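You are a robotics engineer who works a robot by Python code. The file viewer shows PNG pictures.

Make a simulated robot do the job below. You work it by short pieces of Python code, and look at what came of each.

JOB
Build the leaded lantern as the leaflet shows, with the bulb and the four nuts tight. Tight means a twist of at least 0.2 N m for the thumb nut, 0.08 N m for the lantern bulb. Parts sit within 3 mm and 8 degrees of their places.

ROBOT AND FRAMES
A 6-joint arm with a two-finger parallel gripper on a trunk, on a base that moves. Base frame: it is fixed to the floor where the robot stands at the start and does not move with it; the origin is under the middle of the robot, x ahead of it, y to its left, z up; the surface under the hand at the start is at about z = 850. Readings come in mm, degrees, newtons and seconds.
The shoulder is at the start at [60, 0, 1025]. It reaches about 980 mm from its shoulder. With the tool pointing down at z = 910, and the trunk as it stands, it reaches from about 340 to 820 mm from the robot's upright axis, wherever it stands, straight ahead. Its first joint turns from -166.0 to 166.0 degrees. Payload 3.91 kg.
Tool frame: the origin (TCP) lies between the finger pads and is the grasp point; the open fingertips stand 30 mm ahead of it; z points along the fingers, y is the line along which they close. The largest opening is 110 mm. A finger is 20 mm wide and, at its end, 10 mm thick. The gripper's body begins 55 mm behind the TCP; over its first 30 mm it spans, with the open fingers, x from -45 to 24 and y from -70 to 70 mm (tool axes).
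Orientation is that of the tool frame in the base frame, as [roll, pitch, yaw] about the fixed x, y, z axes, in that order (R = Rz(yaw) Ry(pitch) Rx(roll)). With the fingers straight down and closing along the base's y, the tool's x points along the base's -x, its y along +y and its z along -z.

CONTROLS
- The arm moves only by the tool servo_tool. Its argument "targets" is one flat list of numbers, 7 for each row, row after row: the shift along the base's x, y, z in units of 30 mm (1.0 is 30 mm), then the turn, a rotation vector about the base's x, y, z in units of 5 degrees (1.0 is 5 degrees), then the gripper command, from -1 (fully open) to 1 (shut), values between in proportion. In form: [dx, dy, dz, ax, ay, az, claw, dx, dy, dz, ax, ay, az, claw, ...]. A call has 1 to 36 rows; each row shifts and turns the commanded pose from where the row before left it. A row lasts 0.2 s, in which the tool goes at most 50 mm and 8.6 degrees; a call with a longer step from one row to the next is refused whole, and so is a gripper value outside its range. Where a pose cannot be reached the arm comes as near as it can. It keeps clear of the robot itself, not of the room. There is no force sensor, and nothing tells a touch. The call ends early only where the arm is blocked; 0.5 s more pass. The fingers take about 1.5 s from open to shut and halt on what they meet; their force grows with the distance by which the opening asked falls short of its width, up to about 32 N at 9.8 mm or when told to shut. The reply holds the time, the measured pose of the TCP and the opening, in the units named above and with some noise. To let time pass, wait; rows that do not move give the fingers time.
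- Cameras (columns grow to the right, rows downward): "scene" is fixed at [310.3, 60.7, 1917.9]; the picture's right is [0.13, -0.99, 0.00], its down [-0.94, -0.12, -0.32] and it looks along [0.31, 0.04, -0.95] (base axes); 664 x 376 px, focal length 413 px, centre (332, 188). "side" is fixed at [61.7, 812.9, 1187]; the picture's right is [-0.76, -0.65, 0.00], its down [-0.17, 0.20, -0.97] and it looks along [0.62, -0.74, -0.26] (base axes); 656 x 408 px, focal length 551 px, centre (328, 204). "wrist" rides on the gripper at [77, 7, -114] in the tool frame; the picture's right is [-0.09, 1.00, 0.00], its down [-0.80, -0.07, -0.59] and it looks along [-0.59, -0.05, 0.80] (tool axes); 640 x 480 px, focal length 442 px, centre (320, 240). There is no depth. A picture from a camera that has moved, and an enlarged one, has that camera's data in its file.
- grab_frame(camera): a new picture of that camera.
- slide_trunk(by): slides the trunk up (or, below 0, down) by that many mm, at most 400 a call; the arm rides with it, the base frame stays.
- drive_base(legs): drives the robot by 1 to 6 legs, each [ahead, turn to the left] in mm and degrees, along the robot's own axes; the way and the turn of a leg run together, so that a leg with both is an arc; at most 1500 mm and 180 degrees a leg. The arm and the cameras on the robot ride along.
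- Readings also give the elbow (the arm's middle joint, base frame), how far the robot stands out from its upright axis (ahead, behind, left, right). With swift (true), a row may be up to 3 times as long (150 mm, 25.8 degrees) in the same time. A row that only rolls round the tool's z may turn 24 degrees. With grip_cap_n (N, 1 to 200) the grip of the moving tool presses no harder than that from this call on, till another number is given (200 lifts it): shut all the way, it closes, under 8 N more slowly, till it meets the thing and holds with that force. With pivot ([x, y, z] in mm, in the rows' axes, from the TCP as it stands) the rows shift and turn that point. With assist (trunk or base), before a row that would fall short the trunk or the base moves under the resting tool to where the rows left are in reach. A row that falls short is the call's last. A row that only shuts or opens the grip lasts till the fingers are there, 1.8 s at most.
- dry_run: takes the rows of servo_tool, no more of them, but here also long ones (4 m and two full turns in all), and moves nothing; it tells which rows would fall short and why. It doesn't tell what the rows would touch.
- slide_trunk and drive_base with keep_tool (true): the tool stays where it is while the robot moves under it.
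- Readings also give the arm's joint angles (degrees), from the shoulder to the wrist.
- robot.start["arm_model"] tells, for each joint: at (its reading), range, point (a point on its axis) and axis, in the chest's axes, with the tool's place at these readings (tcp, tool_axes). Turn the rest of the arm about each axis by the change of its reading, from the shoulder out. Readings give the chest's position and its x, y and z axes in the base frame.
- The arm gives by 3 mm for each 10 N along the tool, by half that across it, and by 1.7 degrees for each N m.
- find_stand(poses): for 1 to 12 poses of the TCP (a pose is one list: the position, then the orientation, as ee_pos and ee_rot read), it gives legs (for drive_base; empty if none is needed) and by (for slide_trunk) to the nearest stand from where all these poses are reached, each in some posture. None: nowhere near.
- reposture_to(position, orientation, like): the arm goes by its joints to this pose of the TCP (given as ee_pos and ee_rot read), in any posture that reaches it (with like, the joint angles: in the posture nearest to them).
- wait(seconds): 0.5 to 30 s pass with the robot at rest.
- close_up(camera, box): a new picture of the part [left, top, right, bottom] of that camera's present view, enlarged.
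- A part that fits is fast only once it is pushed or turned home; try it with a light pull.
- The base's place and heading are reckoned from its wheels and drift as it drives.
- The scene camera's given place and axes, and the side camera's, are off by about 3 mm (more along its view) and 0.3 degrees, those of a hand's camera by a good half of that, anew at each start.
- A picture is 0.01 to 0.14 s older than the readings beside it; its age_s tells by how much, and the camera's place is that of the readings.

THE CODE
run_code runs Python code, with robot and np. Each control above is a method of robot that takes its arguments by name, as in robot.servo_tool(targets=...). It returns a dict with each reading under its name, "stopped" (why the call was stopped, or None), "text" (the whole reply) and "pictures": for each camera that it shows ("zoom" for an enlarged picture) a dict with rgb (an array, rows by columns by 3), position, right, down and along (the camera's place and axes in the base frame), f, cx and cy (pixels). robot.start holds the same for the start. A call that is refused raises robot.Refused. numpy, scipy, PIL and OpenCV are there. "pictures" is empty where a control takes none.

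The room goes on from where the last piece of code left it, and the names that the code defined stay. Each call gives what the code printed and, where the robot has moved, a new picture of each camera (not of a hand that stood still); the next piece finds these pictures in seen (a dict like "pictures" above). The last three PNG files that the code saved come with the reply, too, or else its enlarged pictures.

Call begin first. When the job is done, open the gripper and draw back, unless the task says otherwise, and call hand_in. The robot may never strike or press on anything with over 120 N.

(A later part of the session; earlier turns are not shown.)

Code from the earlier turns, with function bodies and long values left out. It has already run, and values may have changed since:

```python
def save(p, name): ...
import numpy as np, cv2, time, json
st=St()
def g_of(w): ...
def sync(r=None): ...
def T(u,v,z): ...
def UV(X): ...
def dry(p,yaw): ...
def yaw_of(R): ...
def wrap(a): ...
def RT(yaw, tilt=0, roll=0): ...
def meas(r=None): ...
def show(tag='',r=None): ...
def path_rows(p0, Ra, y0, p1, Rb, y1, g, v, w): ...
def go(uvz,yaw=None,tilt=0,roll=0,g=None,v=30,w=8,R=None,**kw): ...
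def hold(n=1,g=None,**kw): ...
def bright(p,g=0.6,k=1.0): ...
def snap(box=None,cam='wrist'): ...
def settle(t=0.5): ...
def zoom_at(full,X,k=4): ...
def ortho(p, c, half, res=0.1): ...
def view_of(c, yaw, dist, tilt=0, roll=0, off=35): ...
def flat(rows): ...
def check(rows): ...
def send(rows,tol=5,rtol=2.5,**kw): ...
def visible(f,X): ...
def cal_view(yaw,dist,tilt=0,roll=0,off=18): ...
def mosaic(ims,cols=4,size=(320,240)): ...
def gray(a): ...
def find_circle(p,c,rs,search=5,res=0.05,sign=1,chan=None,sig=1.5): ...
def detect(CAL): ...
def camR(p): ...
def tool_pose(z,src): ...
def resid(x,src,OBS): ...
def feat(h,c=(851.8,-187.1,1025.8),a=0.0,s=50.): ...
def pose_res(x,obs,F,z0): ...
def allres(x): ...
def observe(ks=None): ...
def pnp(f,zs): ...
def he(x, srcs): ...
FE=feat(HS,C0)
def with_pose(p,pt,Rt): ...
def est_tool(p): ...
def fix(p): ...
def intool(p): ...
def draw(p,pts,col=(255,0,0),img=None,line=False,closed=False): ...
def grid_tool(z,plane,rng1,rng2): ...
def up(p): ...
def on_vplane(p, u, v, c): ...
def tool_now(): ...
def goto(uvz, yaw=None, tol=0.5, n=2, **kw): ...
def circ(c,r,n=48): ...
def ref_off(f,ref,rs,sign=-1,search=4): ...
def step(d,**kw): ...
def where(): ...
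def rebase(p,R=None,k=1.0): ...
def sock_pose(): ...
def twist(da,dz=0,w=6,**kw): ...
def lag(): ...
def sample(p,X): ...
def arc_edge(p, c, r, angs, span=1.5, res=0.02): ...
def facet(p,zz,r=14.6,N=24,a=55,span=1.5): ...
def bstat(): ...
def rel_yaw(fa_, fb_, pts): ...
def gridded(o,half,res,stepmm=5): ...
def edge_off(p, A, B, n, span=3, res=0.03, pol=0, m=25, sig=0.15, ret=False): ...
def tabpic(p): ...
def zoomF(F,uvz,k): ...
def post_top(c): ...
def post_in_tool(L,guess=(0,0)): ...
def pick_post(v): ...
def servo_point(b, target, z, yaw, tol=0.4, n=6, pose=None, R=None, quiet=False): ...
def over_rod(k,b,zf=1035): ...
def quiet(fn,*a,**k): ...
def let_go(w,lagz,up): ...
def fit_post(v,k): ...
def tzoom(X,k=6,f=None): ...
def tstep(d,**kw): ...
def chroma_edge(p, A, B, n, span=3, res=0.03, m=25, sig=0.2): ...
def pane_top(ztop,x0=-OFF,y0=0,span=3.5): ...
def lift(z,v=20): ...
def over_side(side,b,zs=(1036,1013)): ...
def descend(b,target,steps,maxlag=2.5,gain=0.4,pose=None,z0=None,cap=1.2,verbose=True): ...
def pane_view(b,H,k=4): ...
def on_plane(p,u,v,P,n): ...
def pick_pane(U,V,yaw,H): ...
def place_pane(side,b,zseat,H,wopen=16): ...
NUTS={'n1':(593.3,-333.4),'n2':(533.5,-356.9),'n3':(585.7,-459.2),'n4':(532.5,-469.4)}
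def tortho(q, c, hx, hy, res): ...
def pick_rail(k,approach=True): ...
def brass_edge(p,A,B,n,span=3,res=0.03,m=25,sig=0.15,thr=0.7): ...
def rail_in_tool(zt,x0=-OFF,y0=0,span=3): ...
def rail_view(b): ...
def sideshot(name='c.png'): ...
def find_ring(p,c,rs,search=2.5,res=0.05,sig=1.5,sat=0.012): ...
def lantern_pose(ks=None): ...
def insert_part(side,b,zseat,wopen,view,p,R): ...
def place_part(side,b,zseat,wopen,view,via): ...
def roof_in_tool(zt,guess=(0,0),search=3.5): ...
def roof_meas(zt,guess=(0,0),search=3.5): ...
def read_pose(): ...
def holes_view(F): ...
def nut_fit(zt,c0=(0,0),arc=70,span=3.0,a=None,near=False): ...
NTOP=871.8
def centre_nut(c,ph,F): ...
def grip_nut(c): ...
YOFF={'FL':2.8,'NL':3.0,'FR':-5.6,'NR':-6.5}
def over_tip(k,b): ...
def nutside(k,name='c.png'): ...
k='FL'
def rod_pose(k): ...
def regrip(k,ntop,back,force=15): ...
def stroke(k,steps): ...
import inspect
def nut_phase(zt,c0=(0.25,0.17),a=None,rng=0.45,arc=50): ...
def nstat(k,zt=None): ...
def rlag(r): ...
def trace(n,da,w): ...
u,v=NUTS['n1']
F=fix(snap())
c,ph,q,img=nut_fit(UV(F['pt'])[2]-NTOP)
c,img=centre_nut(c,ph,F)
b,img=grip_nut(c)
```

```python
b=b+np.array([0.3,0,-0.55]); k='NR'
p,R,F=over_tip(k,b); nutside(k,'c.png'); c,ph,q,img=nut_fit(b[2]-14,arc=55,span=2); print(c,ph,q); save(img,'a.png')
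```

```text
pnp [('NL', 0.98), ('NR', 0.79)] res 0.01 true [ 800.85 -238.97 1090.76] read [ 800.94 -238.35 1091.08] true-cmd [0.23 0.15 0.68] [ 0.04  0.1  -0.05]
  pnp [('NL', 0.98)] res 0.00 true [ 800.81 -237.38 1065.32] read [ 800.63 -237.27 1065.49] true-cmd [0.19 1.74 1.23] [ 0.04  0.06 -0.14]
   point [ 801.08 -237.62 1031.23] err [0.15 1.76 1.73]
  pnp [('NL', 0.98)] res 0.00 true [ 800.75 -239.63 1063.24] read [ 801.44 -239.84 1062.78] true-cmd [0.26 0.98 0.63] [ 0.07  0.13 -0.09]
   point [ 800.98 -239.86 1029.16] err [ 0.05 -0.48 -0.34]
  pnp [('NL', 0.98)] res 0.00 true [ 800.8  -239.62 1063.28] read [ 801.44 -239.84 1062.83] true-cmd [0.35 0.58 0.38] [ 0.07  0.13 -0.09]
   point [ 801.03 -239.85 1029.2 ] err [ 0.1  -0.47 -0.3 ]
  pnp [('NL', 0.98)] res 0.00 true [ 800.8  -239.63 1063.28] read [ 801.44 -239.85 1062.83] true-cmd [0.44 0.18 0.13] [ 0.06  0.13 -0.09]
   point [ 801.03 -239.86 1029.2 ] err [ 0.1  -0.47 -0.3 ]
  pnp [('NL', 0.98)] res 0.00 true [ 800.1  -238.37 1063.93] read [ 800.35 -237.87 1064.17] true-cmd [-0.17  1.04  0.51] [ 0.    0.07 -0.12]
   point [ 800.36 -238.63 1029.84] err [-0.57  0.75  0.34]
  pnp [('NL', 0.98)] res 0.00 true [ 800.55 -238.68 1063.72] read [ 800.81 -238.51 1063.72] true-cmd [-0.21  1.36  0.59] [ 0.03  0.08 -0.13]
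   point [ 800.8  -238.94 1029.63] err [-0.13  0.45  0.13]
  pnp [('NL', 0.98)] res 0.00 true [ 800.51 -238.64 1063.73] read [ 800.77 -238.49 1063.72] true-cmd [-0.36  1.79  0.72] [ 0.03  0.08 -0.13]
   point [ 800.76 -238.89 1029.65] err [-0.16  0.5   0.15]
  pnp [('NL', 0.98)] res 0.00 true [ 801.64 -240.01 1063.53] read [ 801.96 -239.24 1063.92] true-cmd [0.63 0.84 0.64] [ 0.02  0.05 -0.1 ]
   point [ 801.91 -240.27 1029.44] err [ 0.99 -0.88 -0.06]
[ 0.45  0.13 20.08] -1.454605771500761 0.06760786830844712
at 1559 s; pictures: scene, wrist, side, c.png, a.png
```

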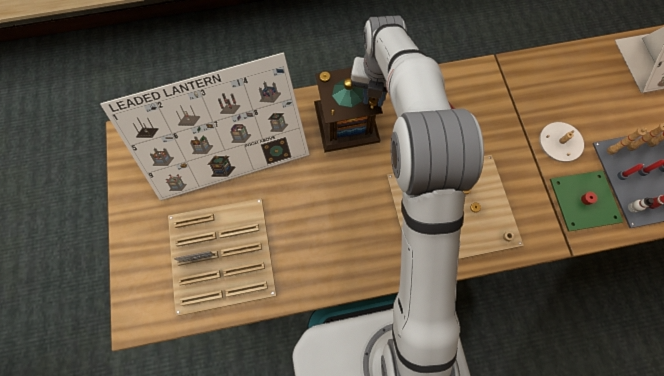

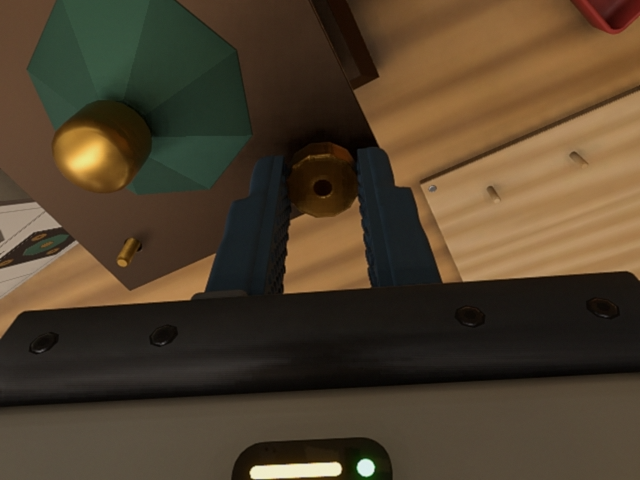

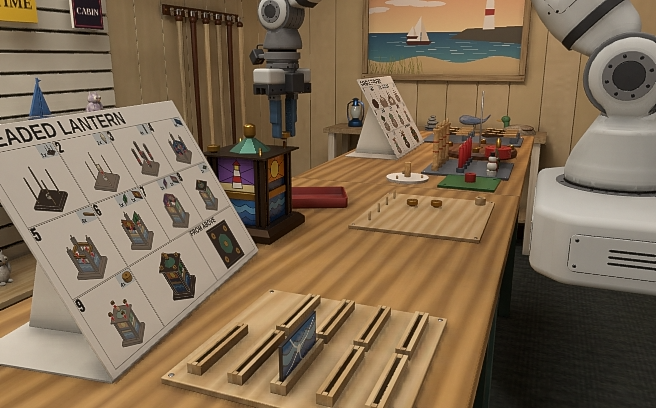

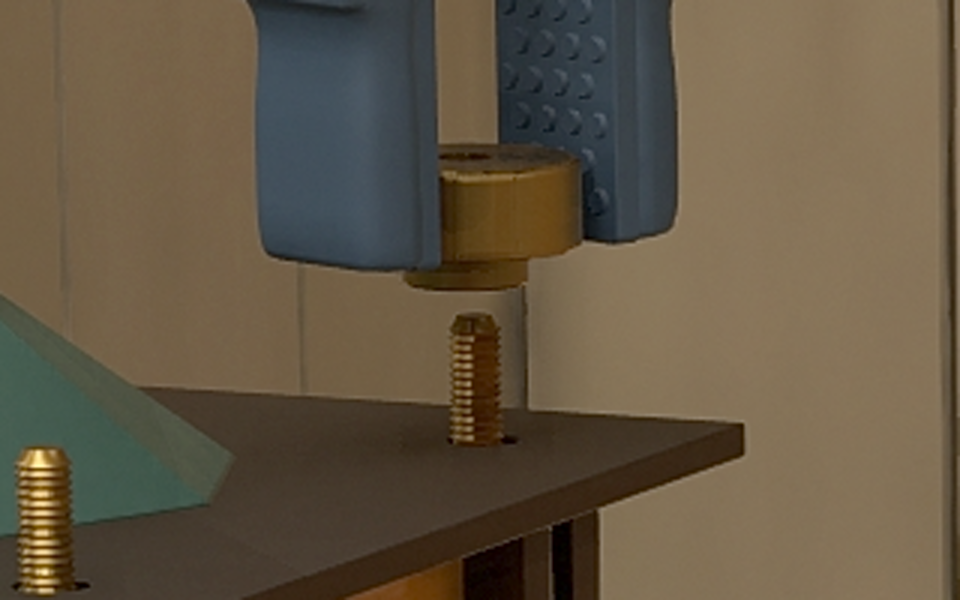

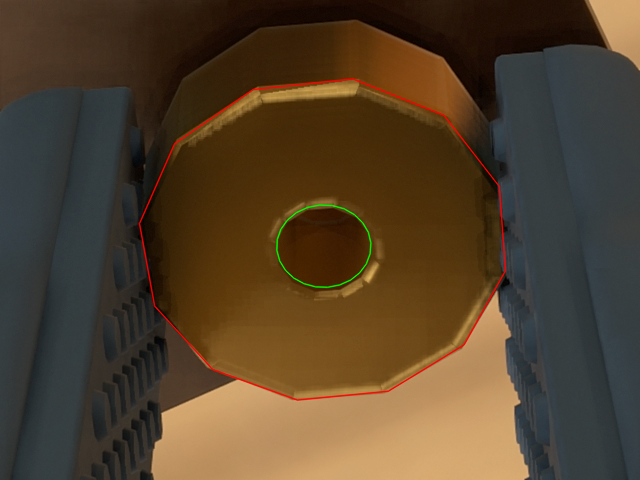

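```python
p,R,F=servo_point(b,FE[k],1029.5,st.yaw,tol=0.55,n=7); nutside(k,'a.png')
X=p+UV(R@b); e=X[:2]-FE[k][:2]
if np.hypot(*e)<0.85:
    ok,p,R,F=descend(b,FE[k],[2]+[1.5]*10,z0=np.clip(p[2]-st.pos[2],-1.5,1.5)*0.7,maxlag=1.9,gain=0.3,cap=0.6); nutside(k,'c.png')
```

```text
pnp [('NL', 0.98)] res 0.00 true [ 801.61 -239.99 1063.56] read [ 801.96 -239.23 1063.92] true-cmd [0.61 0.86 0.67] [ 0.02  0.05 -0.1 ]
   point [ 801.89 -240.24 1029.47] err [ 0.96 -0.86 -0.03]
  pnp [('NL', 0.98)] res 0.00 true [ 800.8  -239.7  1064.17] read [ 800.51 -238.98 1064.92] true-cmd [0.6  0.42 1.27] [-0.03  0.08 -0.13]
   point [ 801.06 -239.99 1030.09] err [ 0.13 -0.6   0.59]
  pnp [('NL', 0.98)] res 0.00 true [ 800.21 -237.93 1062.39] read [ 799.81 -237.89 1062.6 ] true-cmd [ 0.12  1.68 -0.02] [ 0.04  0.06 -0.13]
   point [ 800.48 -238.17 1028.3 ] err [-0.45  1.21 -1.2 ]
  pnp [('NL', 0.98)] res 0.00 true [ 800.74 -239.1  1063.82] read [ 800.88 -238.85 1063.94] true-cmd [0.27 1.54 0.39] [ 0.06  0.07 -0.07]
   point [ 801.01 -239.33 1029.73] err [0.08 0.05 0.23]
   z 1027.6 err [ 0.29 -0.32] lag -0.0 true-cmd [0.47 1.17] rot [ 0.05  0.05 -0.12] 1
   z 1026.1 err [ 0.56 -0.31] lag -0.0 true-cmd [0.75 1.17] rot [ 0.08  0.07 -0.1 ] 1
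   z 1024.6 err [-0.2  -0.02] lag -0.0 true-cmd [0.16 1.48] rot [ 0.04  0.07 -0.06] 1
   z 1023.1 err [-0.1  -0.47] lag 0.0 true-cmd [0.25 1.03] rot [ 0.04  0.06 -0.13] 1
   z 1021.2 err [-0.2   0.04] lag -0.4 true-cmd [0.17 1.39] rot [ 0.06  0.09 -0.13] 1
   z 1020.9 err [ 0.43 -0.89] lag 0.8 true-cmd [0.77 0.47] rot [ 0.05  0.04 -0.09] 1
   z 1018.7 err [-0.15  0.41] lag 0.0 true-cmd [0.33 1.48] rot [ 0.09  0.06 -0.12] 0
   z 1017.2 err [0.18 0.2 ] lag 0.1 true-cmd [0.63 1.43] rot [ 0.03  0.   -0.12] 0
   z 1016.0 err [-0.01  0.01] lag 0.4 true-cmd [0.43 1.23] rot [ 0.04 -0.01 -0.18] 1
   z 1016.0 err [-0.    0.04] lag 1.9 true-cmd [0.43 1.25] rot [ 0.04 -0.02 -0.18] 1
   z 1015.9 err [0.05 0.01] lag 3.2 true-cmd [0.47 1.22] rot [ 0.04 -0.05 -0.2 ] 1
   resistance
at 1574 s; pictures: scene, wrist, side, a.png, c.png
```

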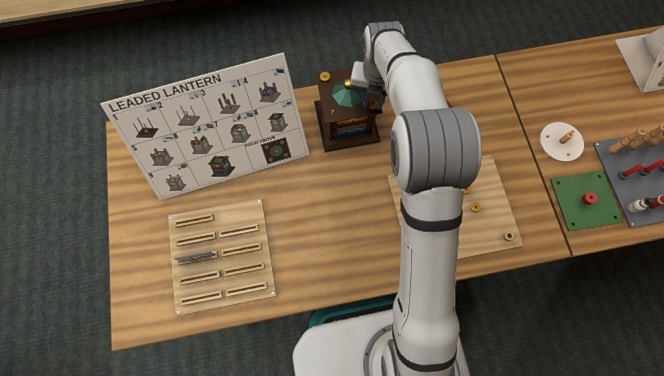

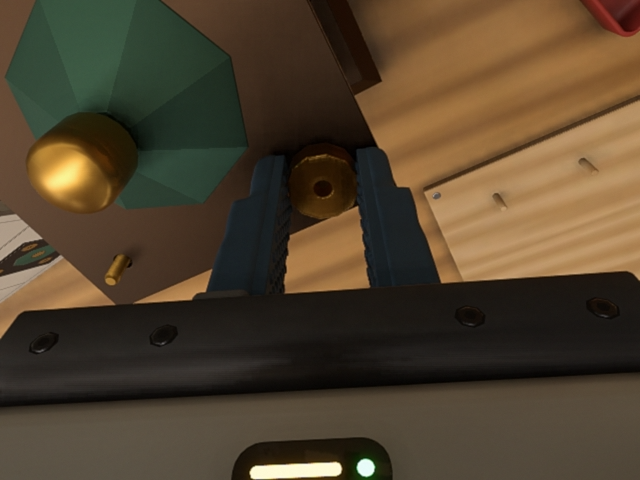

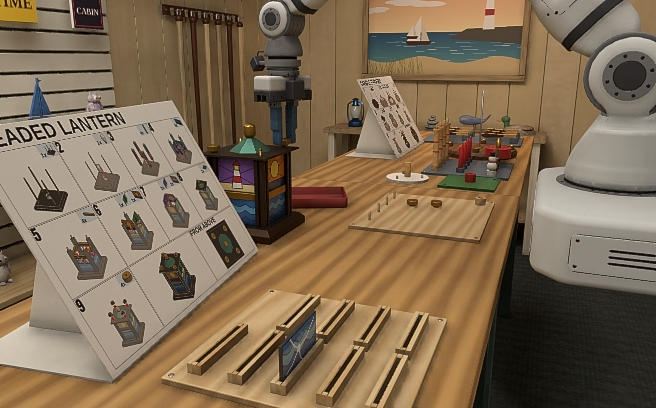

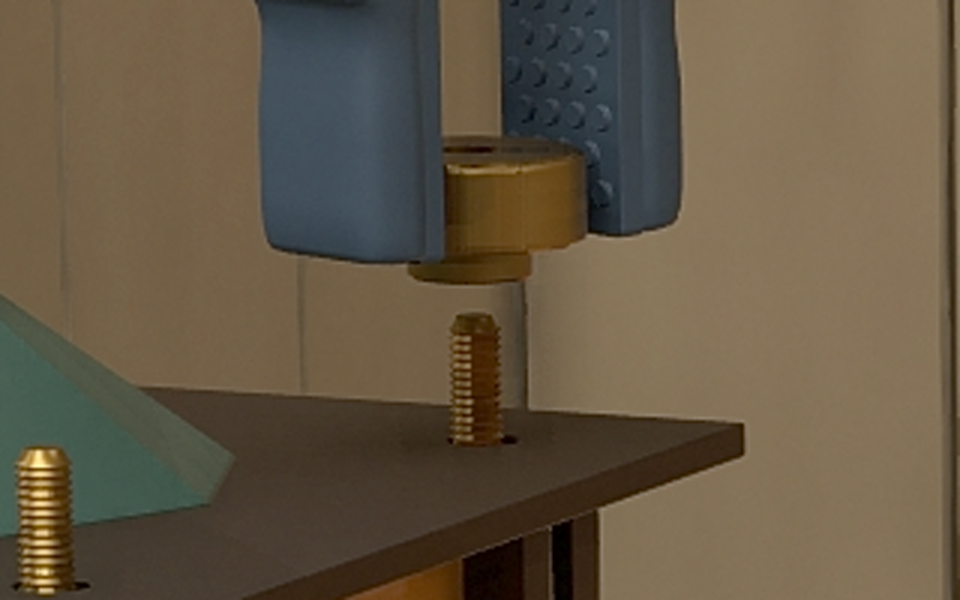

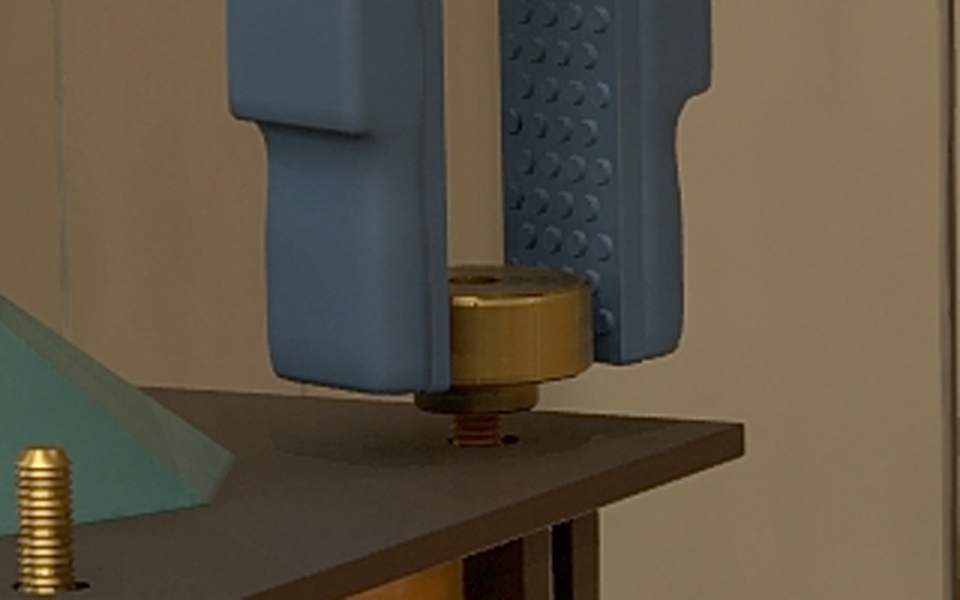

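```python
st.nzt=b[2]-14; st.nc=(0.4,0.13); step([0,0,1.3],tol=9)
def run(k,steps):
    for da in steps:
        twist(-da,-da/360*1.0,w=8); p,ph,img=nstat(k)
    return p,ph,img
p,ph,img=nstat(k); p,ph,img=run(k,[30,60,80,80,80]); save(img,'a.png'); nutside(k,'c.png')
```

```text
yaw  157.5 tool-rod [-0.78  0.26 23.92] m-c [-0.03  1.24  2.55] lag [ 0.06 -0.   -0.2 ] nut [ 0.43 -0.55] ph -11.9 q 0.205 | ph2 -4.0 q2 1.31 w 23.5
yaw  127.5 tool-rod [-0.61 -0.24 23.96] m-c [0.14 0.73 2.67] lag [ 0.04 -0.09  0.2 ] nut [-0.13 -0.03] ph -7.5 q 0.036 | ph2 -5.5 q2 1.36 w 23.4
yaw   67.5 tool-rod [ 0.45 -0.01 23.3 ] m-c [1.2  0.96 2.18] lag [ 0.08 -0.25  0.2 ] nut [-0.15  0.24] ph -6.4 q 0.015 | ph2 -6.0 q2 1.34 w 23.4
yaw  -12.5 tool-rod [ 0.96 -0.58 23.72] m-c [1.72 0.39 2.82] lag [-0.12 -0.09 -0.03] nut [-0.12  0.15] ph -7.9 q 0.023 | ph2 -7.0 q2 1.30 w 23.4
yaw  -92.5 tool-rod [-0.27 -0.85 22.32] m-c [0.49 0.12 1.64] lag [ 0.11 -0.23 -0.01] nut [-0.19  0.18] ph -8.6 q 0.042 | ph2 -7.0 q2 1.29 w 23.4
yaw -172.5 tool-rod [-0.32 -0.26 22.19] m-c [0.43 0.71 1.73] lag [-0.07 -0.14 -0.21] nut [0.33 0.75] ph -8.2 q 0.254 | ph2 -7.0 q2 1.30 w 23.4
at 1588 s; pictures: scene, wrist, side, a.png, c.png
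```

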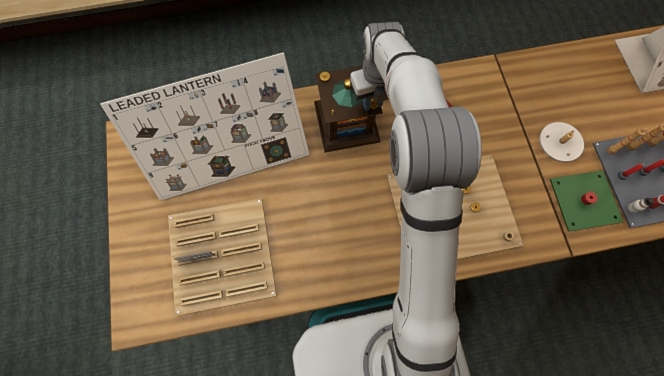

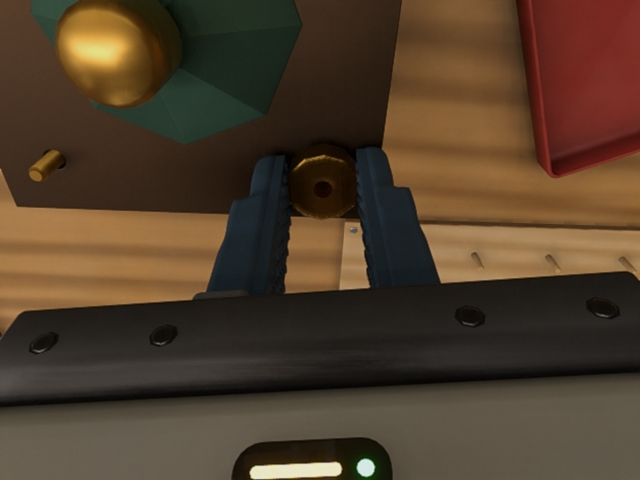

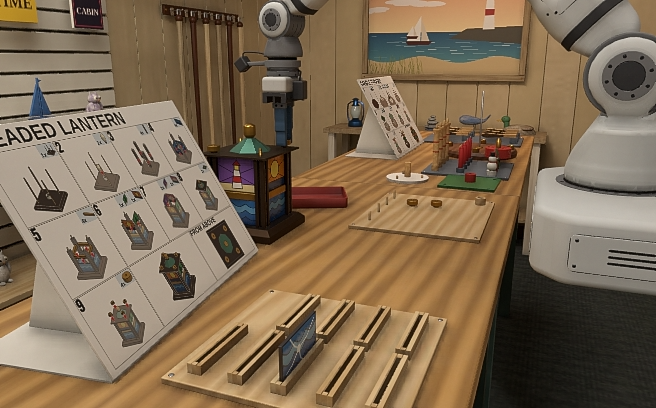

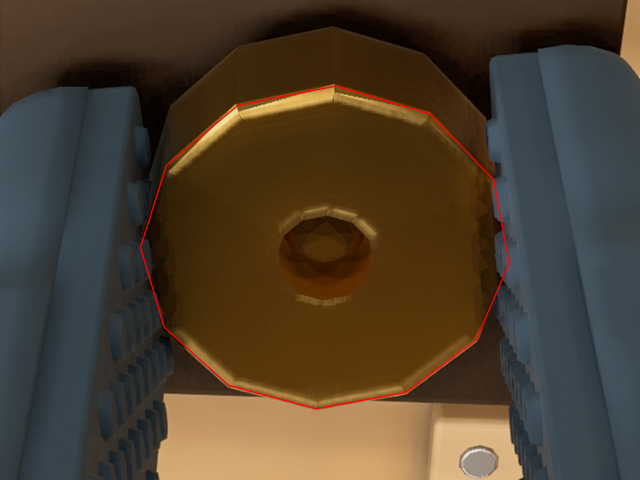

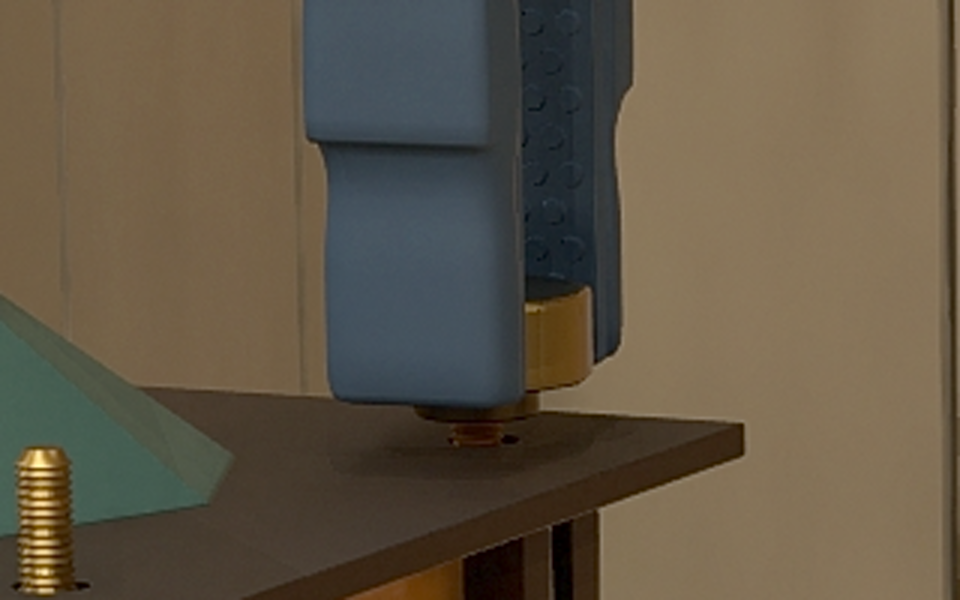

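```python
ntop=1030.2-1.0; ims=[]
for s in range(3):
    regrip(k,ntop,330); st.nc=(0.2,0.14); p,ph,img=nstat(k); p,ph,img=run(k,[90,120,120]); ntop-=0.95; ims.append(img); print()
    nutside(k,'c.png')
save(mosaic(ims),'a.png')
```

```text
yaw  157.5 tool-rod [ 0.02  0.64 22.61] m-c [0.14 0.94 0.79] lag [ 0.06 -0.01  0.08] nut [ 0.41 -0.26] ph -8.0 q 0.034 | ph2 -7.0 q2 1.17 w 24.8
yaw   67.5 tool-rod [ 0.45  0.33 21.84] m-c [0.57 0.63 0.27] lag [ 0.02 -0.19  0.1 ] nut [-0.32  0.26] ph -7.7 q 0.017 | ph2 -7.5 q2 1.37 w 24.8
yaw  -52.5 tool-rod [ 0.55  0.18 22.3 ] m-c [0.67 0.48 1.06] lag [0.03 0.24 0.06] nut [-0.08  0.17] ph -8.2 q 0.025 | ph2 -7.0 q2 1.26 w 24.8
yaw -172.5 tool-rod [-0.48  0.42 22.02] m-c [-0.35  0.72  1.11] lag [ 0.25 -0.17  0.07] nut [0.75 0.74] ph -11.7 q 0.039 | ph2 -11.5 q2 1.14 w 24.8

yaw  157.5 tool-rod [-0.54  0.35 21.12] m-c [-0.5   0.41 -0.05] lag [-0.14  0.1  -0.11] nut [ 0.86 -0.3 ] ph -11.8 q 0.033 | ph2 -11.0 q2 1.27 w 25.4
yaw   67.5 tool-rod [ 0.62  1.06 21.68] m-c [0.67 1.12 0.76] lag [0.15 0.11 0.06] nut [0.16 0.27] ph -11.4 q 0.012 | ph2 -11.0 q2 1.38 w 25.4
yaw  -52.5 tool-rod [ 0.11 -0.76 20.9 ] m-c [ 0.16 -0.7   0.31] lag [-0.01 -0.22  0.2 ] nut [0.39 0.19] ph -11.8 q 0.023 | ph2 -11.0 q2 1.28 w 25.4
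yaw -172.5 tool-rod [ 0.13 -0.18 21.15] m-c [ 0.18 -0.12  0.89] lag [ 0.23  0.16 -0.18] nut [0.97 0.72] ph -11.2 q 0.038 | ph2 -11.0 q2 1.14 w 25.4

yaw  157.5 tool-rod [-0.19 -0.58 20.96] m-c [-0.81  0.14  0.82] lag [ 0.08 -0.17  0.03] nut [ 0.3  -0.26] ph -12.0 q 0.067 | ph2 -10.0 q2 1.35 w 23.6
yaw   67.5 tool-rod [ 0.22  0.23 20.53] m-c [-0.4   0.94  0.64] lag [-0.22 -0.05  0.1 ] nut [-0.32  0.28] ph -9.7 q 0.015 | ph2 -9.5 q2 1.34 w 23.5
yaw  -52.5 tool-rod [ 0.04  0.06 19.75] m-c [-0.57  0.78  0.19] lag [0.04 0.05 0.06] nut [-0.04  0.17] ph -9.8 q 0.020 | ph2 -9.0 q2 1.27 w 23.5
yaw -172.5 tool-rod [-0.71  0.11 20.29] m-c [-1.33  0.83  1.07] lag [0.22 0.29 0.11] nut [0.44 0.7 ] ph -9.6 q 0.044 | ph2 -10.0 q2 1.16 w 23.6
at 1661 s; pictures: scene, wrist, side, c.png, a.png
```

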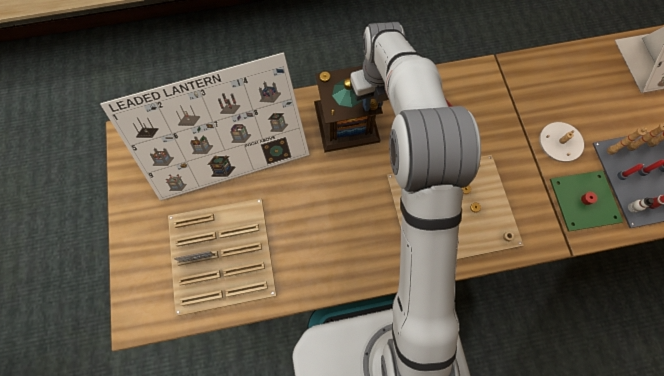

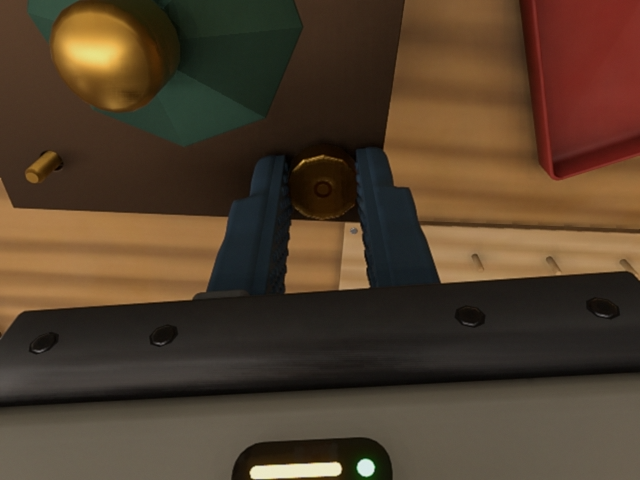

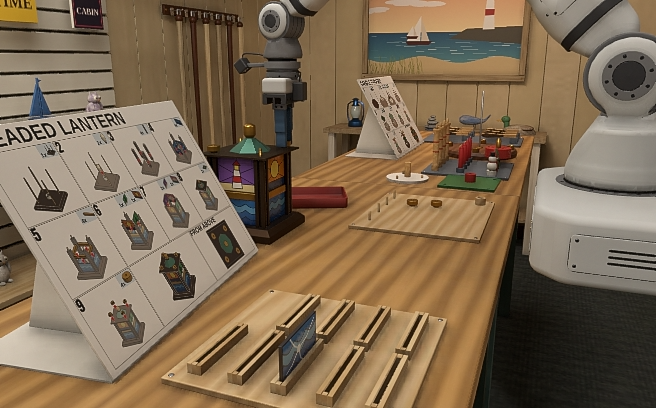

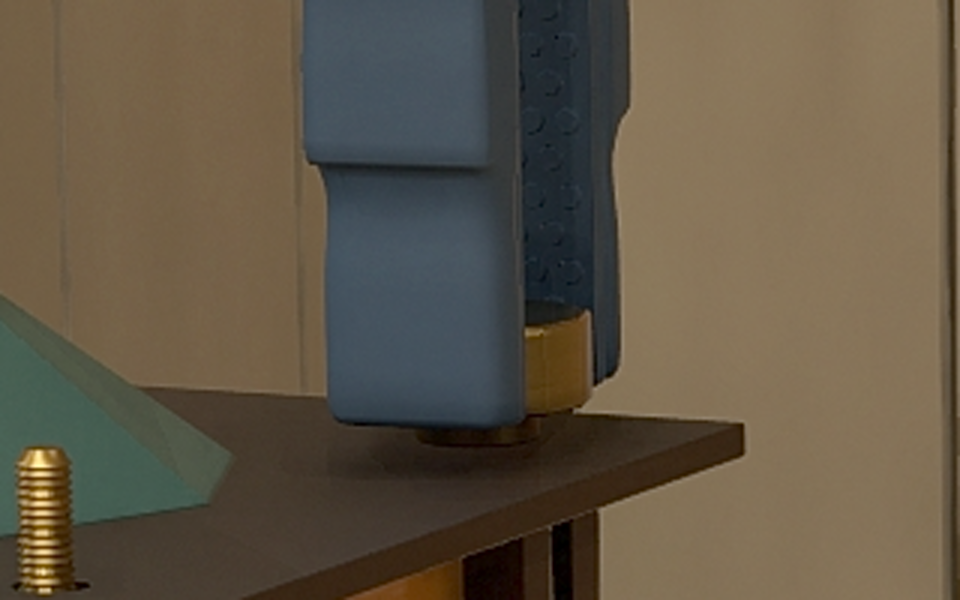

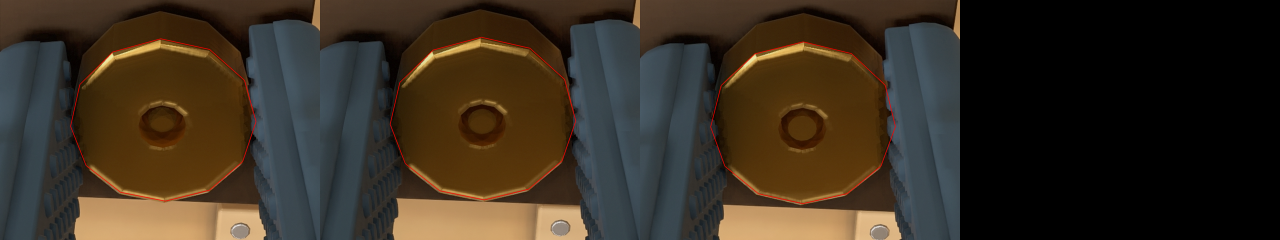

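```python
def seat(k,back=330,ntop=1026.2,da=20):
    regrip(k,ntop,back,force=32); st.nc=(0.2,0.14); p,ph0,img=nstat(k); ims=[img]; n=0; tot=0; slip=0
    while st.yaw-da>=-166.5+YOFF[k]:
        twist(-da,-da/360*0.8,w=7); tot+=da; p,ph,img=nstat(k); ims.append(img)
        d=-((ph0-ph+4)%30-4); ph0=ph
        n=n+1 if d<-9 else 0
        if n>=2: print('slips after',tot); return True,ims
    return False,ims
ok,ims=seat(k); save(mosaic(ims[-8:]),'a.png'); nutside(k,'c.png')
```

```text
yaw  157.5 tool-rod [-0.09  0.77 18.4 ] m-c [-0.41  1.28 -0.08] lag [-0.14  0.27 -0.23] nut [ 0.28 -0.29] ph -10.3 q 0.030 | ph2 -10.0 q2 1.21 w 24.3
yaw  137.5 tool-rod [ 0.22 -0.29 18.23] m-c [-0.1   0.22 -0.2 ] lag [ 0.03  0.16 -0.24] nut [-0.55  0.06] ph -10.7 q 0.039 | ph2 -10.0 q2 1.34 w 24.2
yaw  117.5 tool-rod [ 0.01  0.14 18.49] m-c [-0.31  0.65  0.1 ] lag [0.04 0.14 0.18] nut [-0.58  0.06] ph -11.1 q 0.018 | ph2 -11.0 q2 1.32 w 24.2
yaw   97.5 tool-rod [-0.3  -1.03 17.79] m-c [-0.62 -0.52 -0.55] lag [0.3  0.04 0.15] nut [-1.16  0.18] ph 9.0 q 0.018 | ph2 9.5 q2 1.34 w 23.2
yaw   77.5 tool-rod [ 0.23 -1.18 18.32] m-c [-0.09 -0.67  0.02] lag [ 0.07  0.17 -0.09] nut [-1.14  0.24] ph 8.5 q 0.014 | ph2 9.0 q2 1.40 w 23.2
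yaw   57.5 tool-rod [ 0.78 -1.15 18.53] m-c [ 0.46 -0.64  0.28] lag [0.   0.09 0.12] nut [-1.11  0.28] ph 8.4 q 0.024 | ph2 8.5 q2 1.46 w 23.2
yaw   37.5 tool-rod [-0.3  -0.82 18.98] m-c [-0.62 -0.32  0.77] lag [ 0.04  0.29 -0.02] nut [-0.97  0.26] ph 7.5 q 0.048 | ph2 8.5 q2 1.36 w 23.2
yaw   17.5 tool-rod [-0.02  0.37 18.71] m-c [-0.34  0.87  0.55] lag [-0.04  0.26  0.2 ] nut [-0.83  0.17] ph 6.7 q 0.026 | ph2 8.0 q2 1.37 w 23.2
yaw   -2.5 tool-rod [-0.37 -0.17 18.61] m-c [-0.69  0.33  0.49] lag [0.04 0.26 0.18] nut [-0.81  0.13] ph 6.4 q 0.022 | ph2 7.5 q2 1.32 w 23.2
yaw  -22.5 tool-rod [-0.45  0.02 17.89] m-c [-0.77  0.53 -0.19] lag [0.16 0.1  0.17] nut [0.05 0.7 ] ph 7.0 q 0.062 | ph2 7.0 q2 1.27 w 23.2
yaw  -42.5 tool-rod [ 0.4   0.69 18.83] m-c [0.08 1.2  0.8 ] lag [0.16 0.22 0.39] nut [-0.13 -0.49] ph 6.6 q 0.044 | ph2 7.0 q2 1.14 w 23.2
yaw  -62.5 tool-rod [-0.14  1.11 18.35] m-c [-0.46  1.62  0.37] lag [0.15 0.23 0.07] nut [-0.58  0.18] ph 5.6 q 0.018 | ph2 6.5 q2 1.25 w 23.2
yaw  -82.5 tool-rod [ 0.35  0.59 18.45] m-c [0.03 1.1  0.51] lag [0.14 0.32 0.41] nut [-0.57  0.16] ph 5.5 q 0.054 | ph2 5.5 q2 1.28 w 23.2
yaw -102.5 tool-rod [ 0.29  0.76 20.07] m-c [-0.03  1.27  2.17] lag [0.17 0.07 0.23] nut [-0.44  0.19] ph 4.6 q 0.028 | ph2 5.5 q2 1.20 w 23.3
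yaw -122.5 tool-rod [ 0.02 -1.73 18.61] m-c [-0.3  -1.22  0.76] lag [0.09 0.24 0.27] nut [1.38 0.19] ph -6.7 q 0.026 | ph2 -6.0 q2 1.21 w 24.7
yaw -142.5 tool-rod [ 0.18 -0.19 19.91] m-c [-0.14  0.32  2.1 ] lag [ 0.23  0.29 -0.14] nut [1.88 0.22] ph 3.0 q 0.026 | ph2 4.0 q2 1.24 w 24.2
slips after 300
at 1697 s; pictures: scene, wrist, side, a.png, c.png
```

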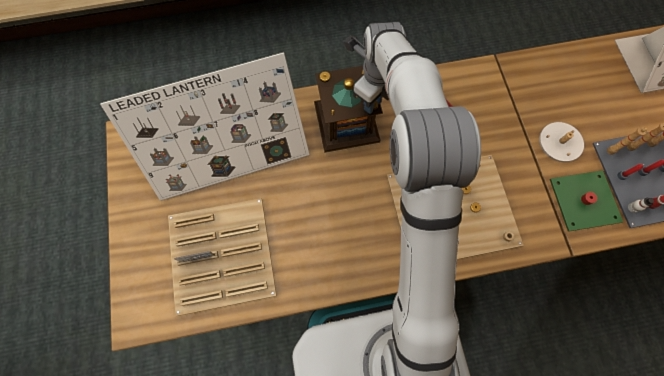

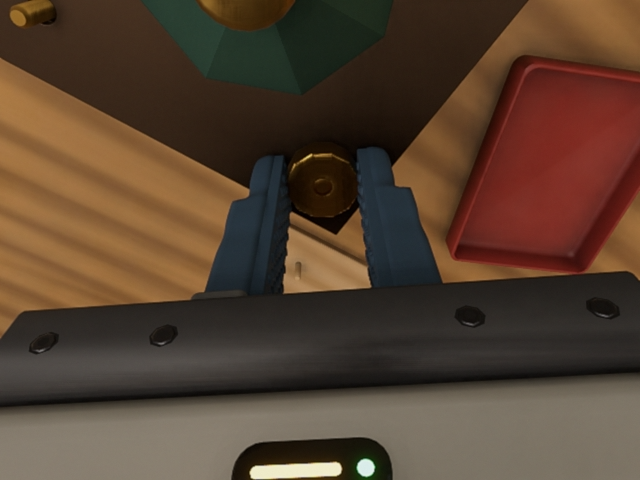

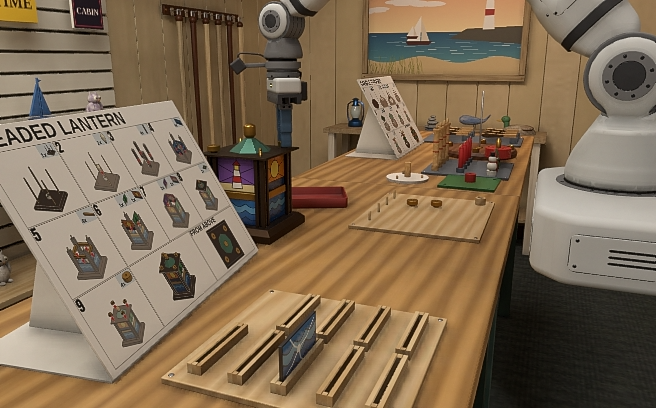

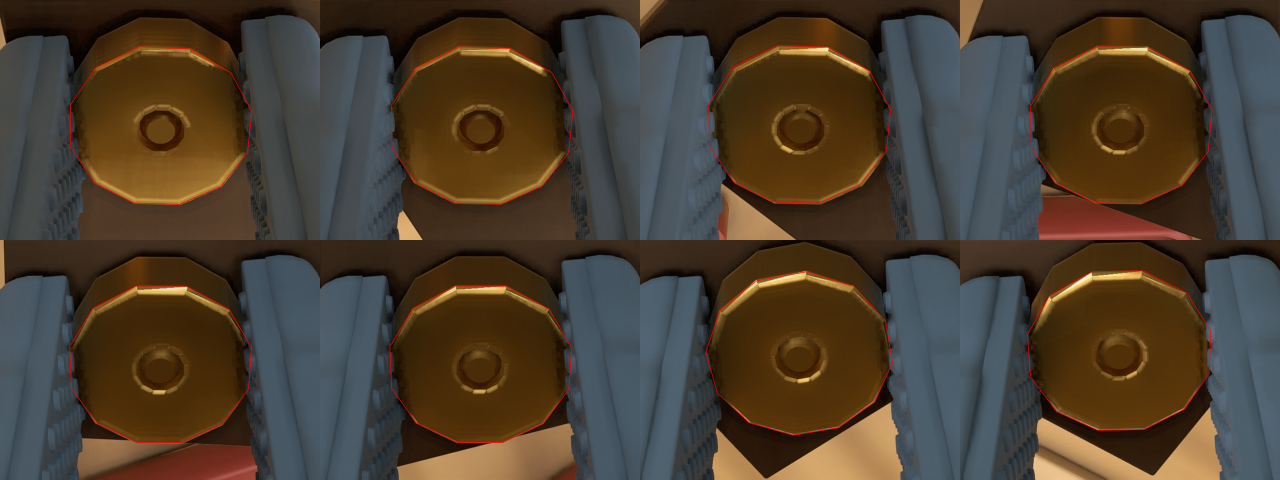

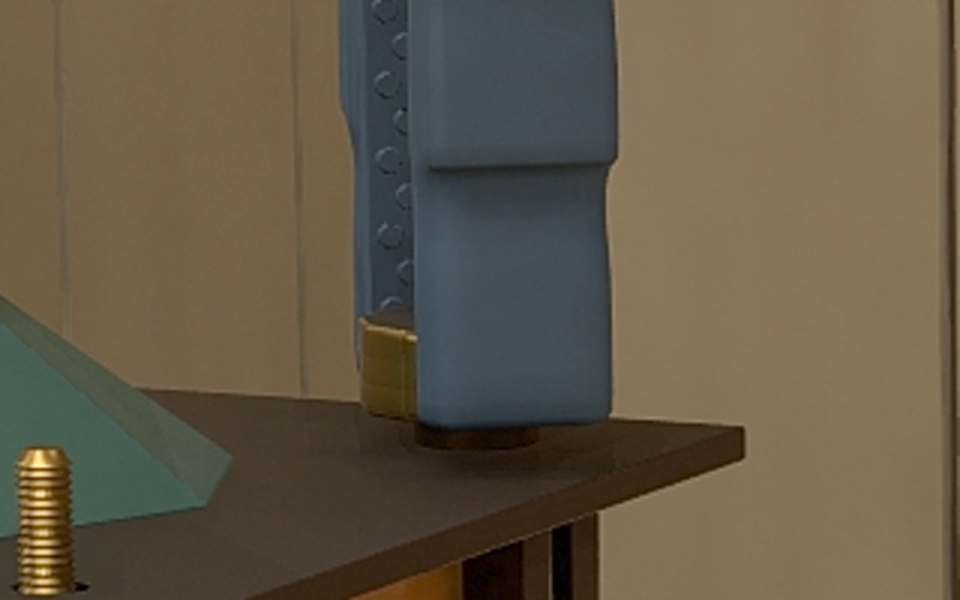

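```python
def trace(n,da,w):
    out=[]
    for i in range(n):
        r=twist(-da,0,w=w); l0=rlag(r); r2=settle(); out.append((st.yaw,(l0+rlag(r2))/2,r2['gripper_width']))
    return np.array(out)
def finish(k,back=100,n=12,da=6):
    regrip(k,1025.7,back,force=32); st.nc=(0.2,0.14); p,pha,img=nstat(k); ims=[img]
    A1=trace(n,da,da); p,phb,img=nstat(k); ims.append(img)
    hold(1,g=g_of(34)); hold(2); twist((n+1)*da,0,w=15); twist(-da,0,w=da); settle(); A0=trace(n,da,da)
    base=np.polyval(np.polyfit(A0[:,0],A0[:,1],1),A0[:,0]); Tq=(A1[:,1]-base)/1.7
    print('width',A1[:,2]); print('torque',np.round(Tq,2),'baseline sd %.2f'%(np.std(A0[:,1]-base)/1.7)); print('nut turned further (mod 30): %.1f'%((phb-pha+n*da+5)%30-5))
    return ims
ims=finish(k); save(mosaic(ims),'a.png'); nutside(k,'c.png')
```

```text
yaw  -42.5 tool-rod [ 0.7  -0.95 18.27] m-c [ 0.3  -0.48  0.66] lag [ 0.13  0.18 -0.14] nut [ 0.85 -0.44] ph 13.1 q 0.047 | ph2 14.5 q2 1.14 w 24.6
yaw -114.5 tool-rod [-0.26 -0.25 18.64] m-c [-0.66  0.22  1.02] lag [-0.03  0.07  0.75] nut [-0.14  0.16] ph 1.7 q 0.020 | ph2 3.0 q2 1.22 w 23.7
width [24.6 24.3 23.4 23.4 24.  24.5 24.7 24.9 24.4 23.7 23.1 23.6]
torque [ 0.1   0.07  0.04  0.52  0.31  0.32  0.17  0.03  0.06 -0.06  0.38  0.59] baseline sd 0.08
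nut turned further (mod 30): -0.8
at 1738 s; pictures: scene, wrist, side, a.png, c.png
```

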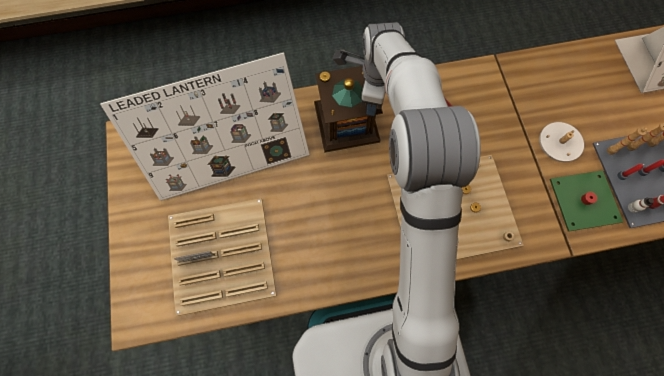

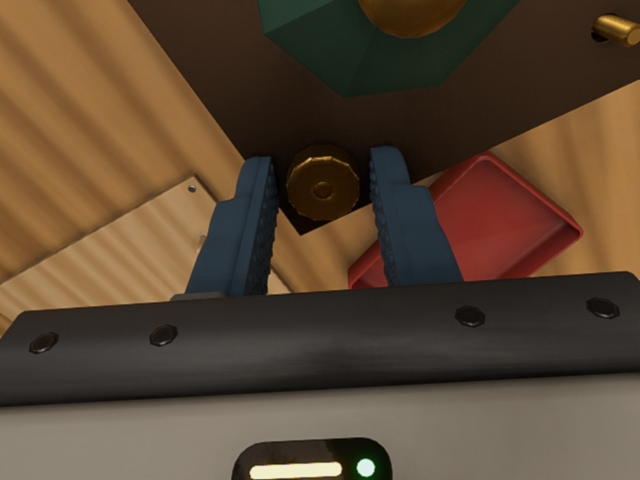

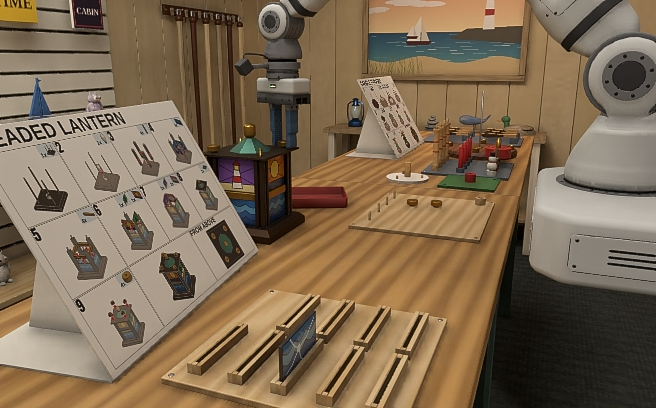

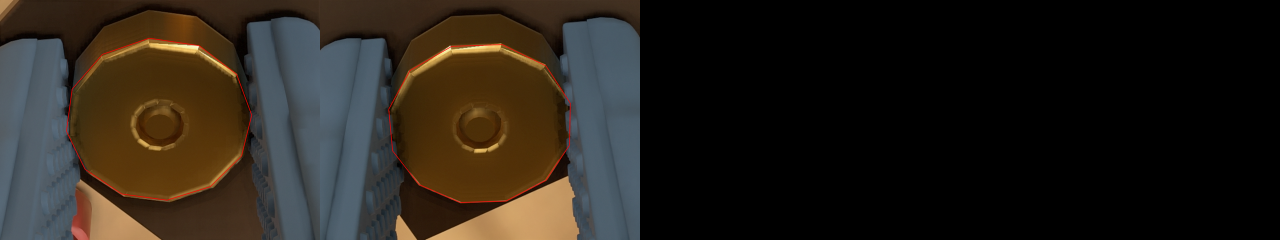

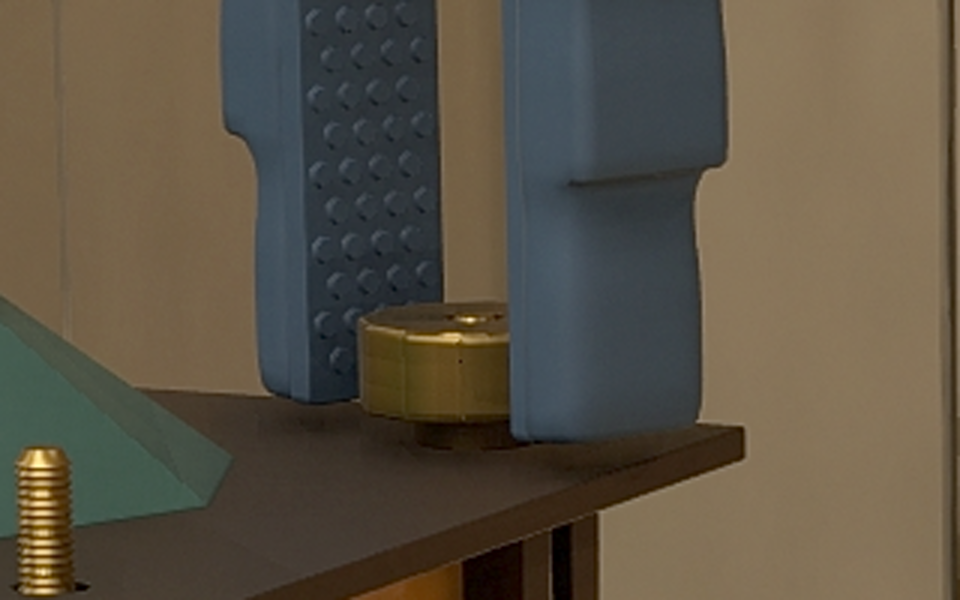

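```python
def fetch(n):
    u=UV(st.pos); go([u[0],u[1],u[2]+22],v=8); go([u[0],u[1],1140],v=20)
    go([780,-220,1140],-40); go([700,-280,1140],20)
    u,v=NUTS[n]; go([u,v,1000],0,g=g_of(38)); go([u,v,925],0,v=15); settle(); F=fix(snap()); rebase(UV(F['pt']),F['Rt'],0.7)
    c,ph,q,img=nut_fit(UV(F['pt'])[2]-NTOP); print(c,ph,q); return c,ph,q,img,F
c,ph,q,img,F=fetch('n3'); save(img,'c.png'); assert q<0.05 and np.abs(c[:2]).max()<3
c,img=centre_nut(c,ph,F); save(img,'a.png'); b,img=grip_nut(c); save(img,'b.png'); print(b)
```

```text
[-0.25 -0.82 52.32] -3.055663455743625 0.012177057214971754
  nut [-0.77 -0.39 20.45] ph -0.4 q 0.019
  nut [ 0.21 -0.13 20.37] ph -0.4 q 0.019
  held nut [ 0.4   0.16 20.93] ph -0.1 q 0.015 w 24.2
[ 0.4   0.16 34.93]
at 1758 s; pictures: scene, wrist, side, c.png, a.png, b.png
```

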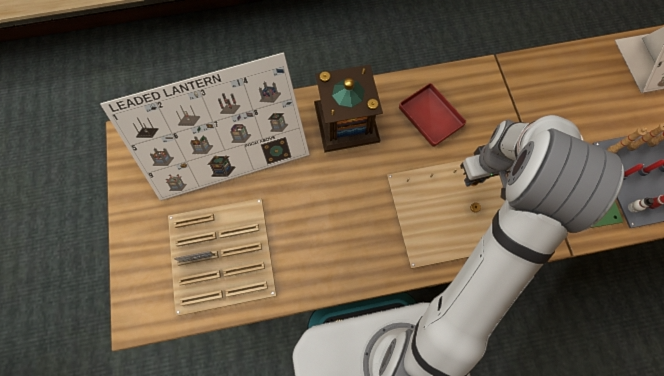

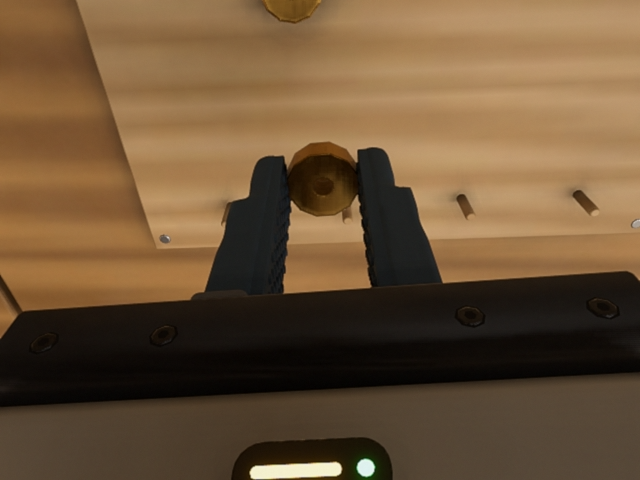

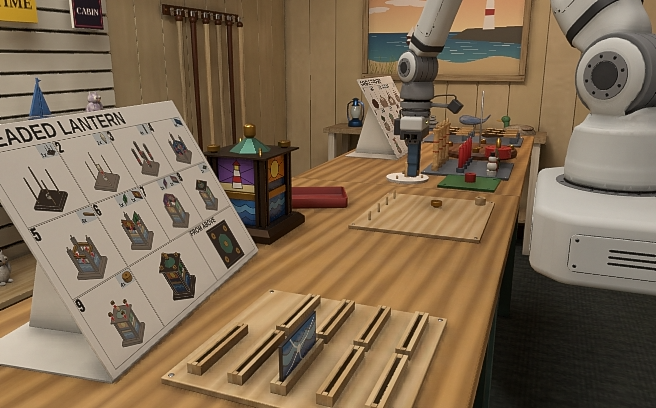

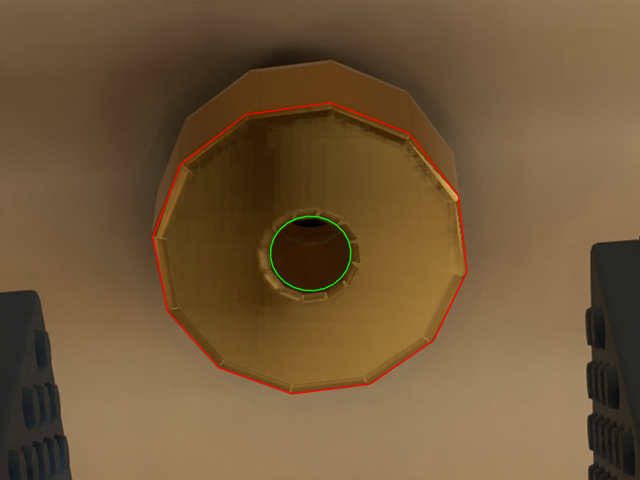

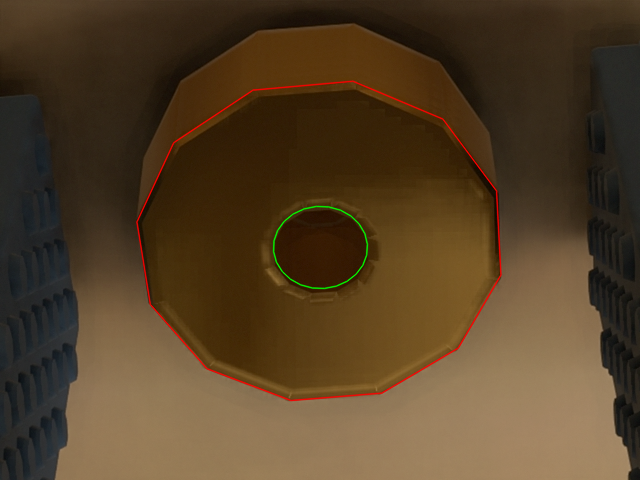

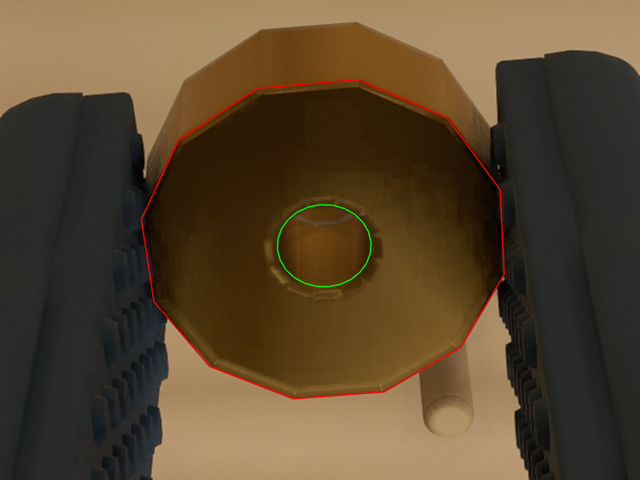

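```python
def over_tip(k,b):
    X=FE[k]; ya=164+YOFF[k]; u=UV(st.pos)
    go([u[0],u[1],1130]); go([700,-280,1135],60); go([780,-220,1135],ya)
    tp=np.array([X[0],X[1],1056])-UV(RT(ya)@b); go([tp[0],tp[1],1135],ya); go(tp,ya,v=15); p,R,F=lantern_pose(); rebase(p,R,0.8)
    tp[2]=1030+b[2]; go(tp,ya,v=8)
    return servo_point(b,X,1029.5,ya,tol=0.5,n=9)
b=b+np.array([0.33,0,-0.6]); k='FR'
p,R,F=over_tip(k,b); nutside(k,'c.png'); c,ph,q,img=nut_fit(b[2]-14,arc=55,span=2); print(c,ph,q); save(img,'a.png')
```

```text
pnp [('FL', 0.99), ('FR', 0.76)] res 0.01 true [ 899.84 -237.96 1090.89] read [ 899.2  -237.72 1091.4 ] true-cmd [-0.47  1.    0.56] [ 0.18  0.11 -0.37]
  pnp [('FL', 0.98)] res 0.00 true [ 900.14 -238.55 1064.9 ] read [ 899.66 -238.73 1065.  ] true-cmd [-0.16  0.41  0.57] [-0.36  0.21  0.05]
   point [ 900.65 -239.19 1030.57] err [-0.28  0.2   1.07]
[ 0.8   0.08 20.33] -0.5916493208712179 0.03779804729483516
at 1770 s; pictures: scene, wrist, side, c.png, a.png
```

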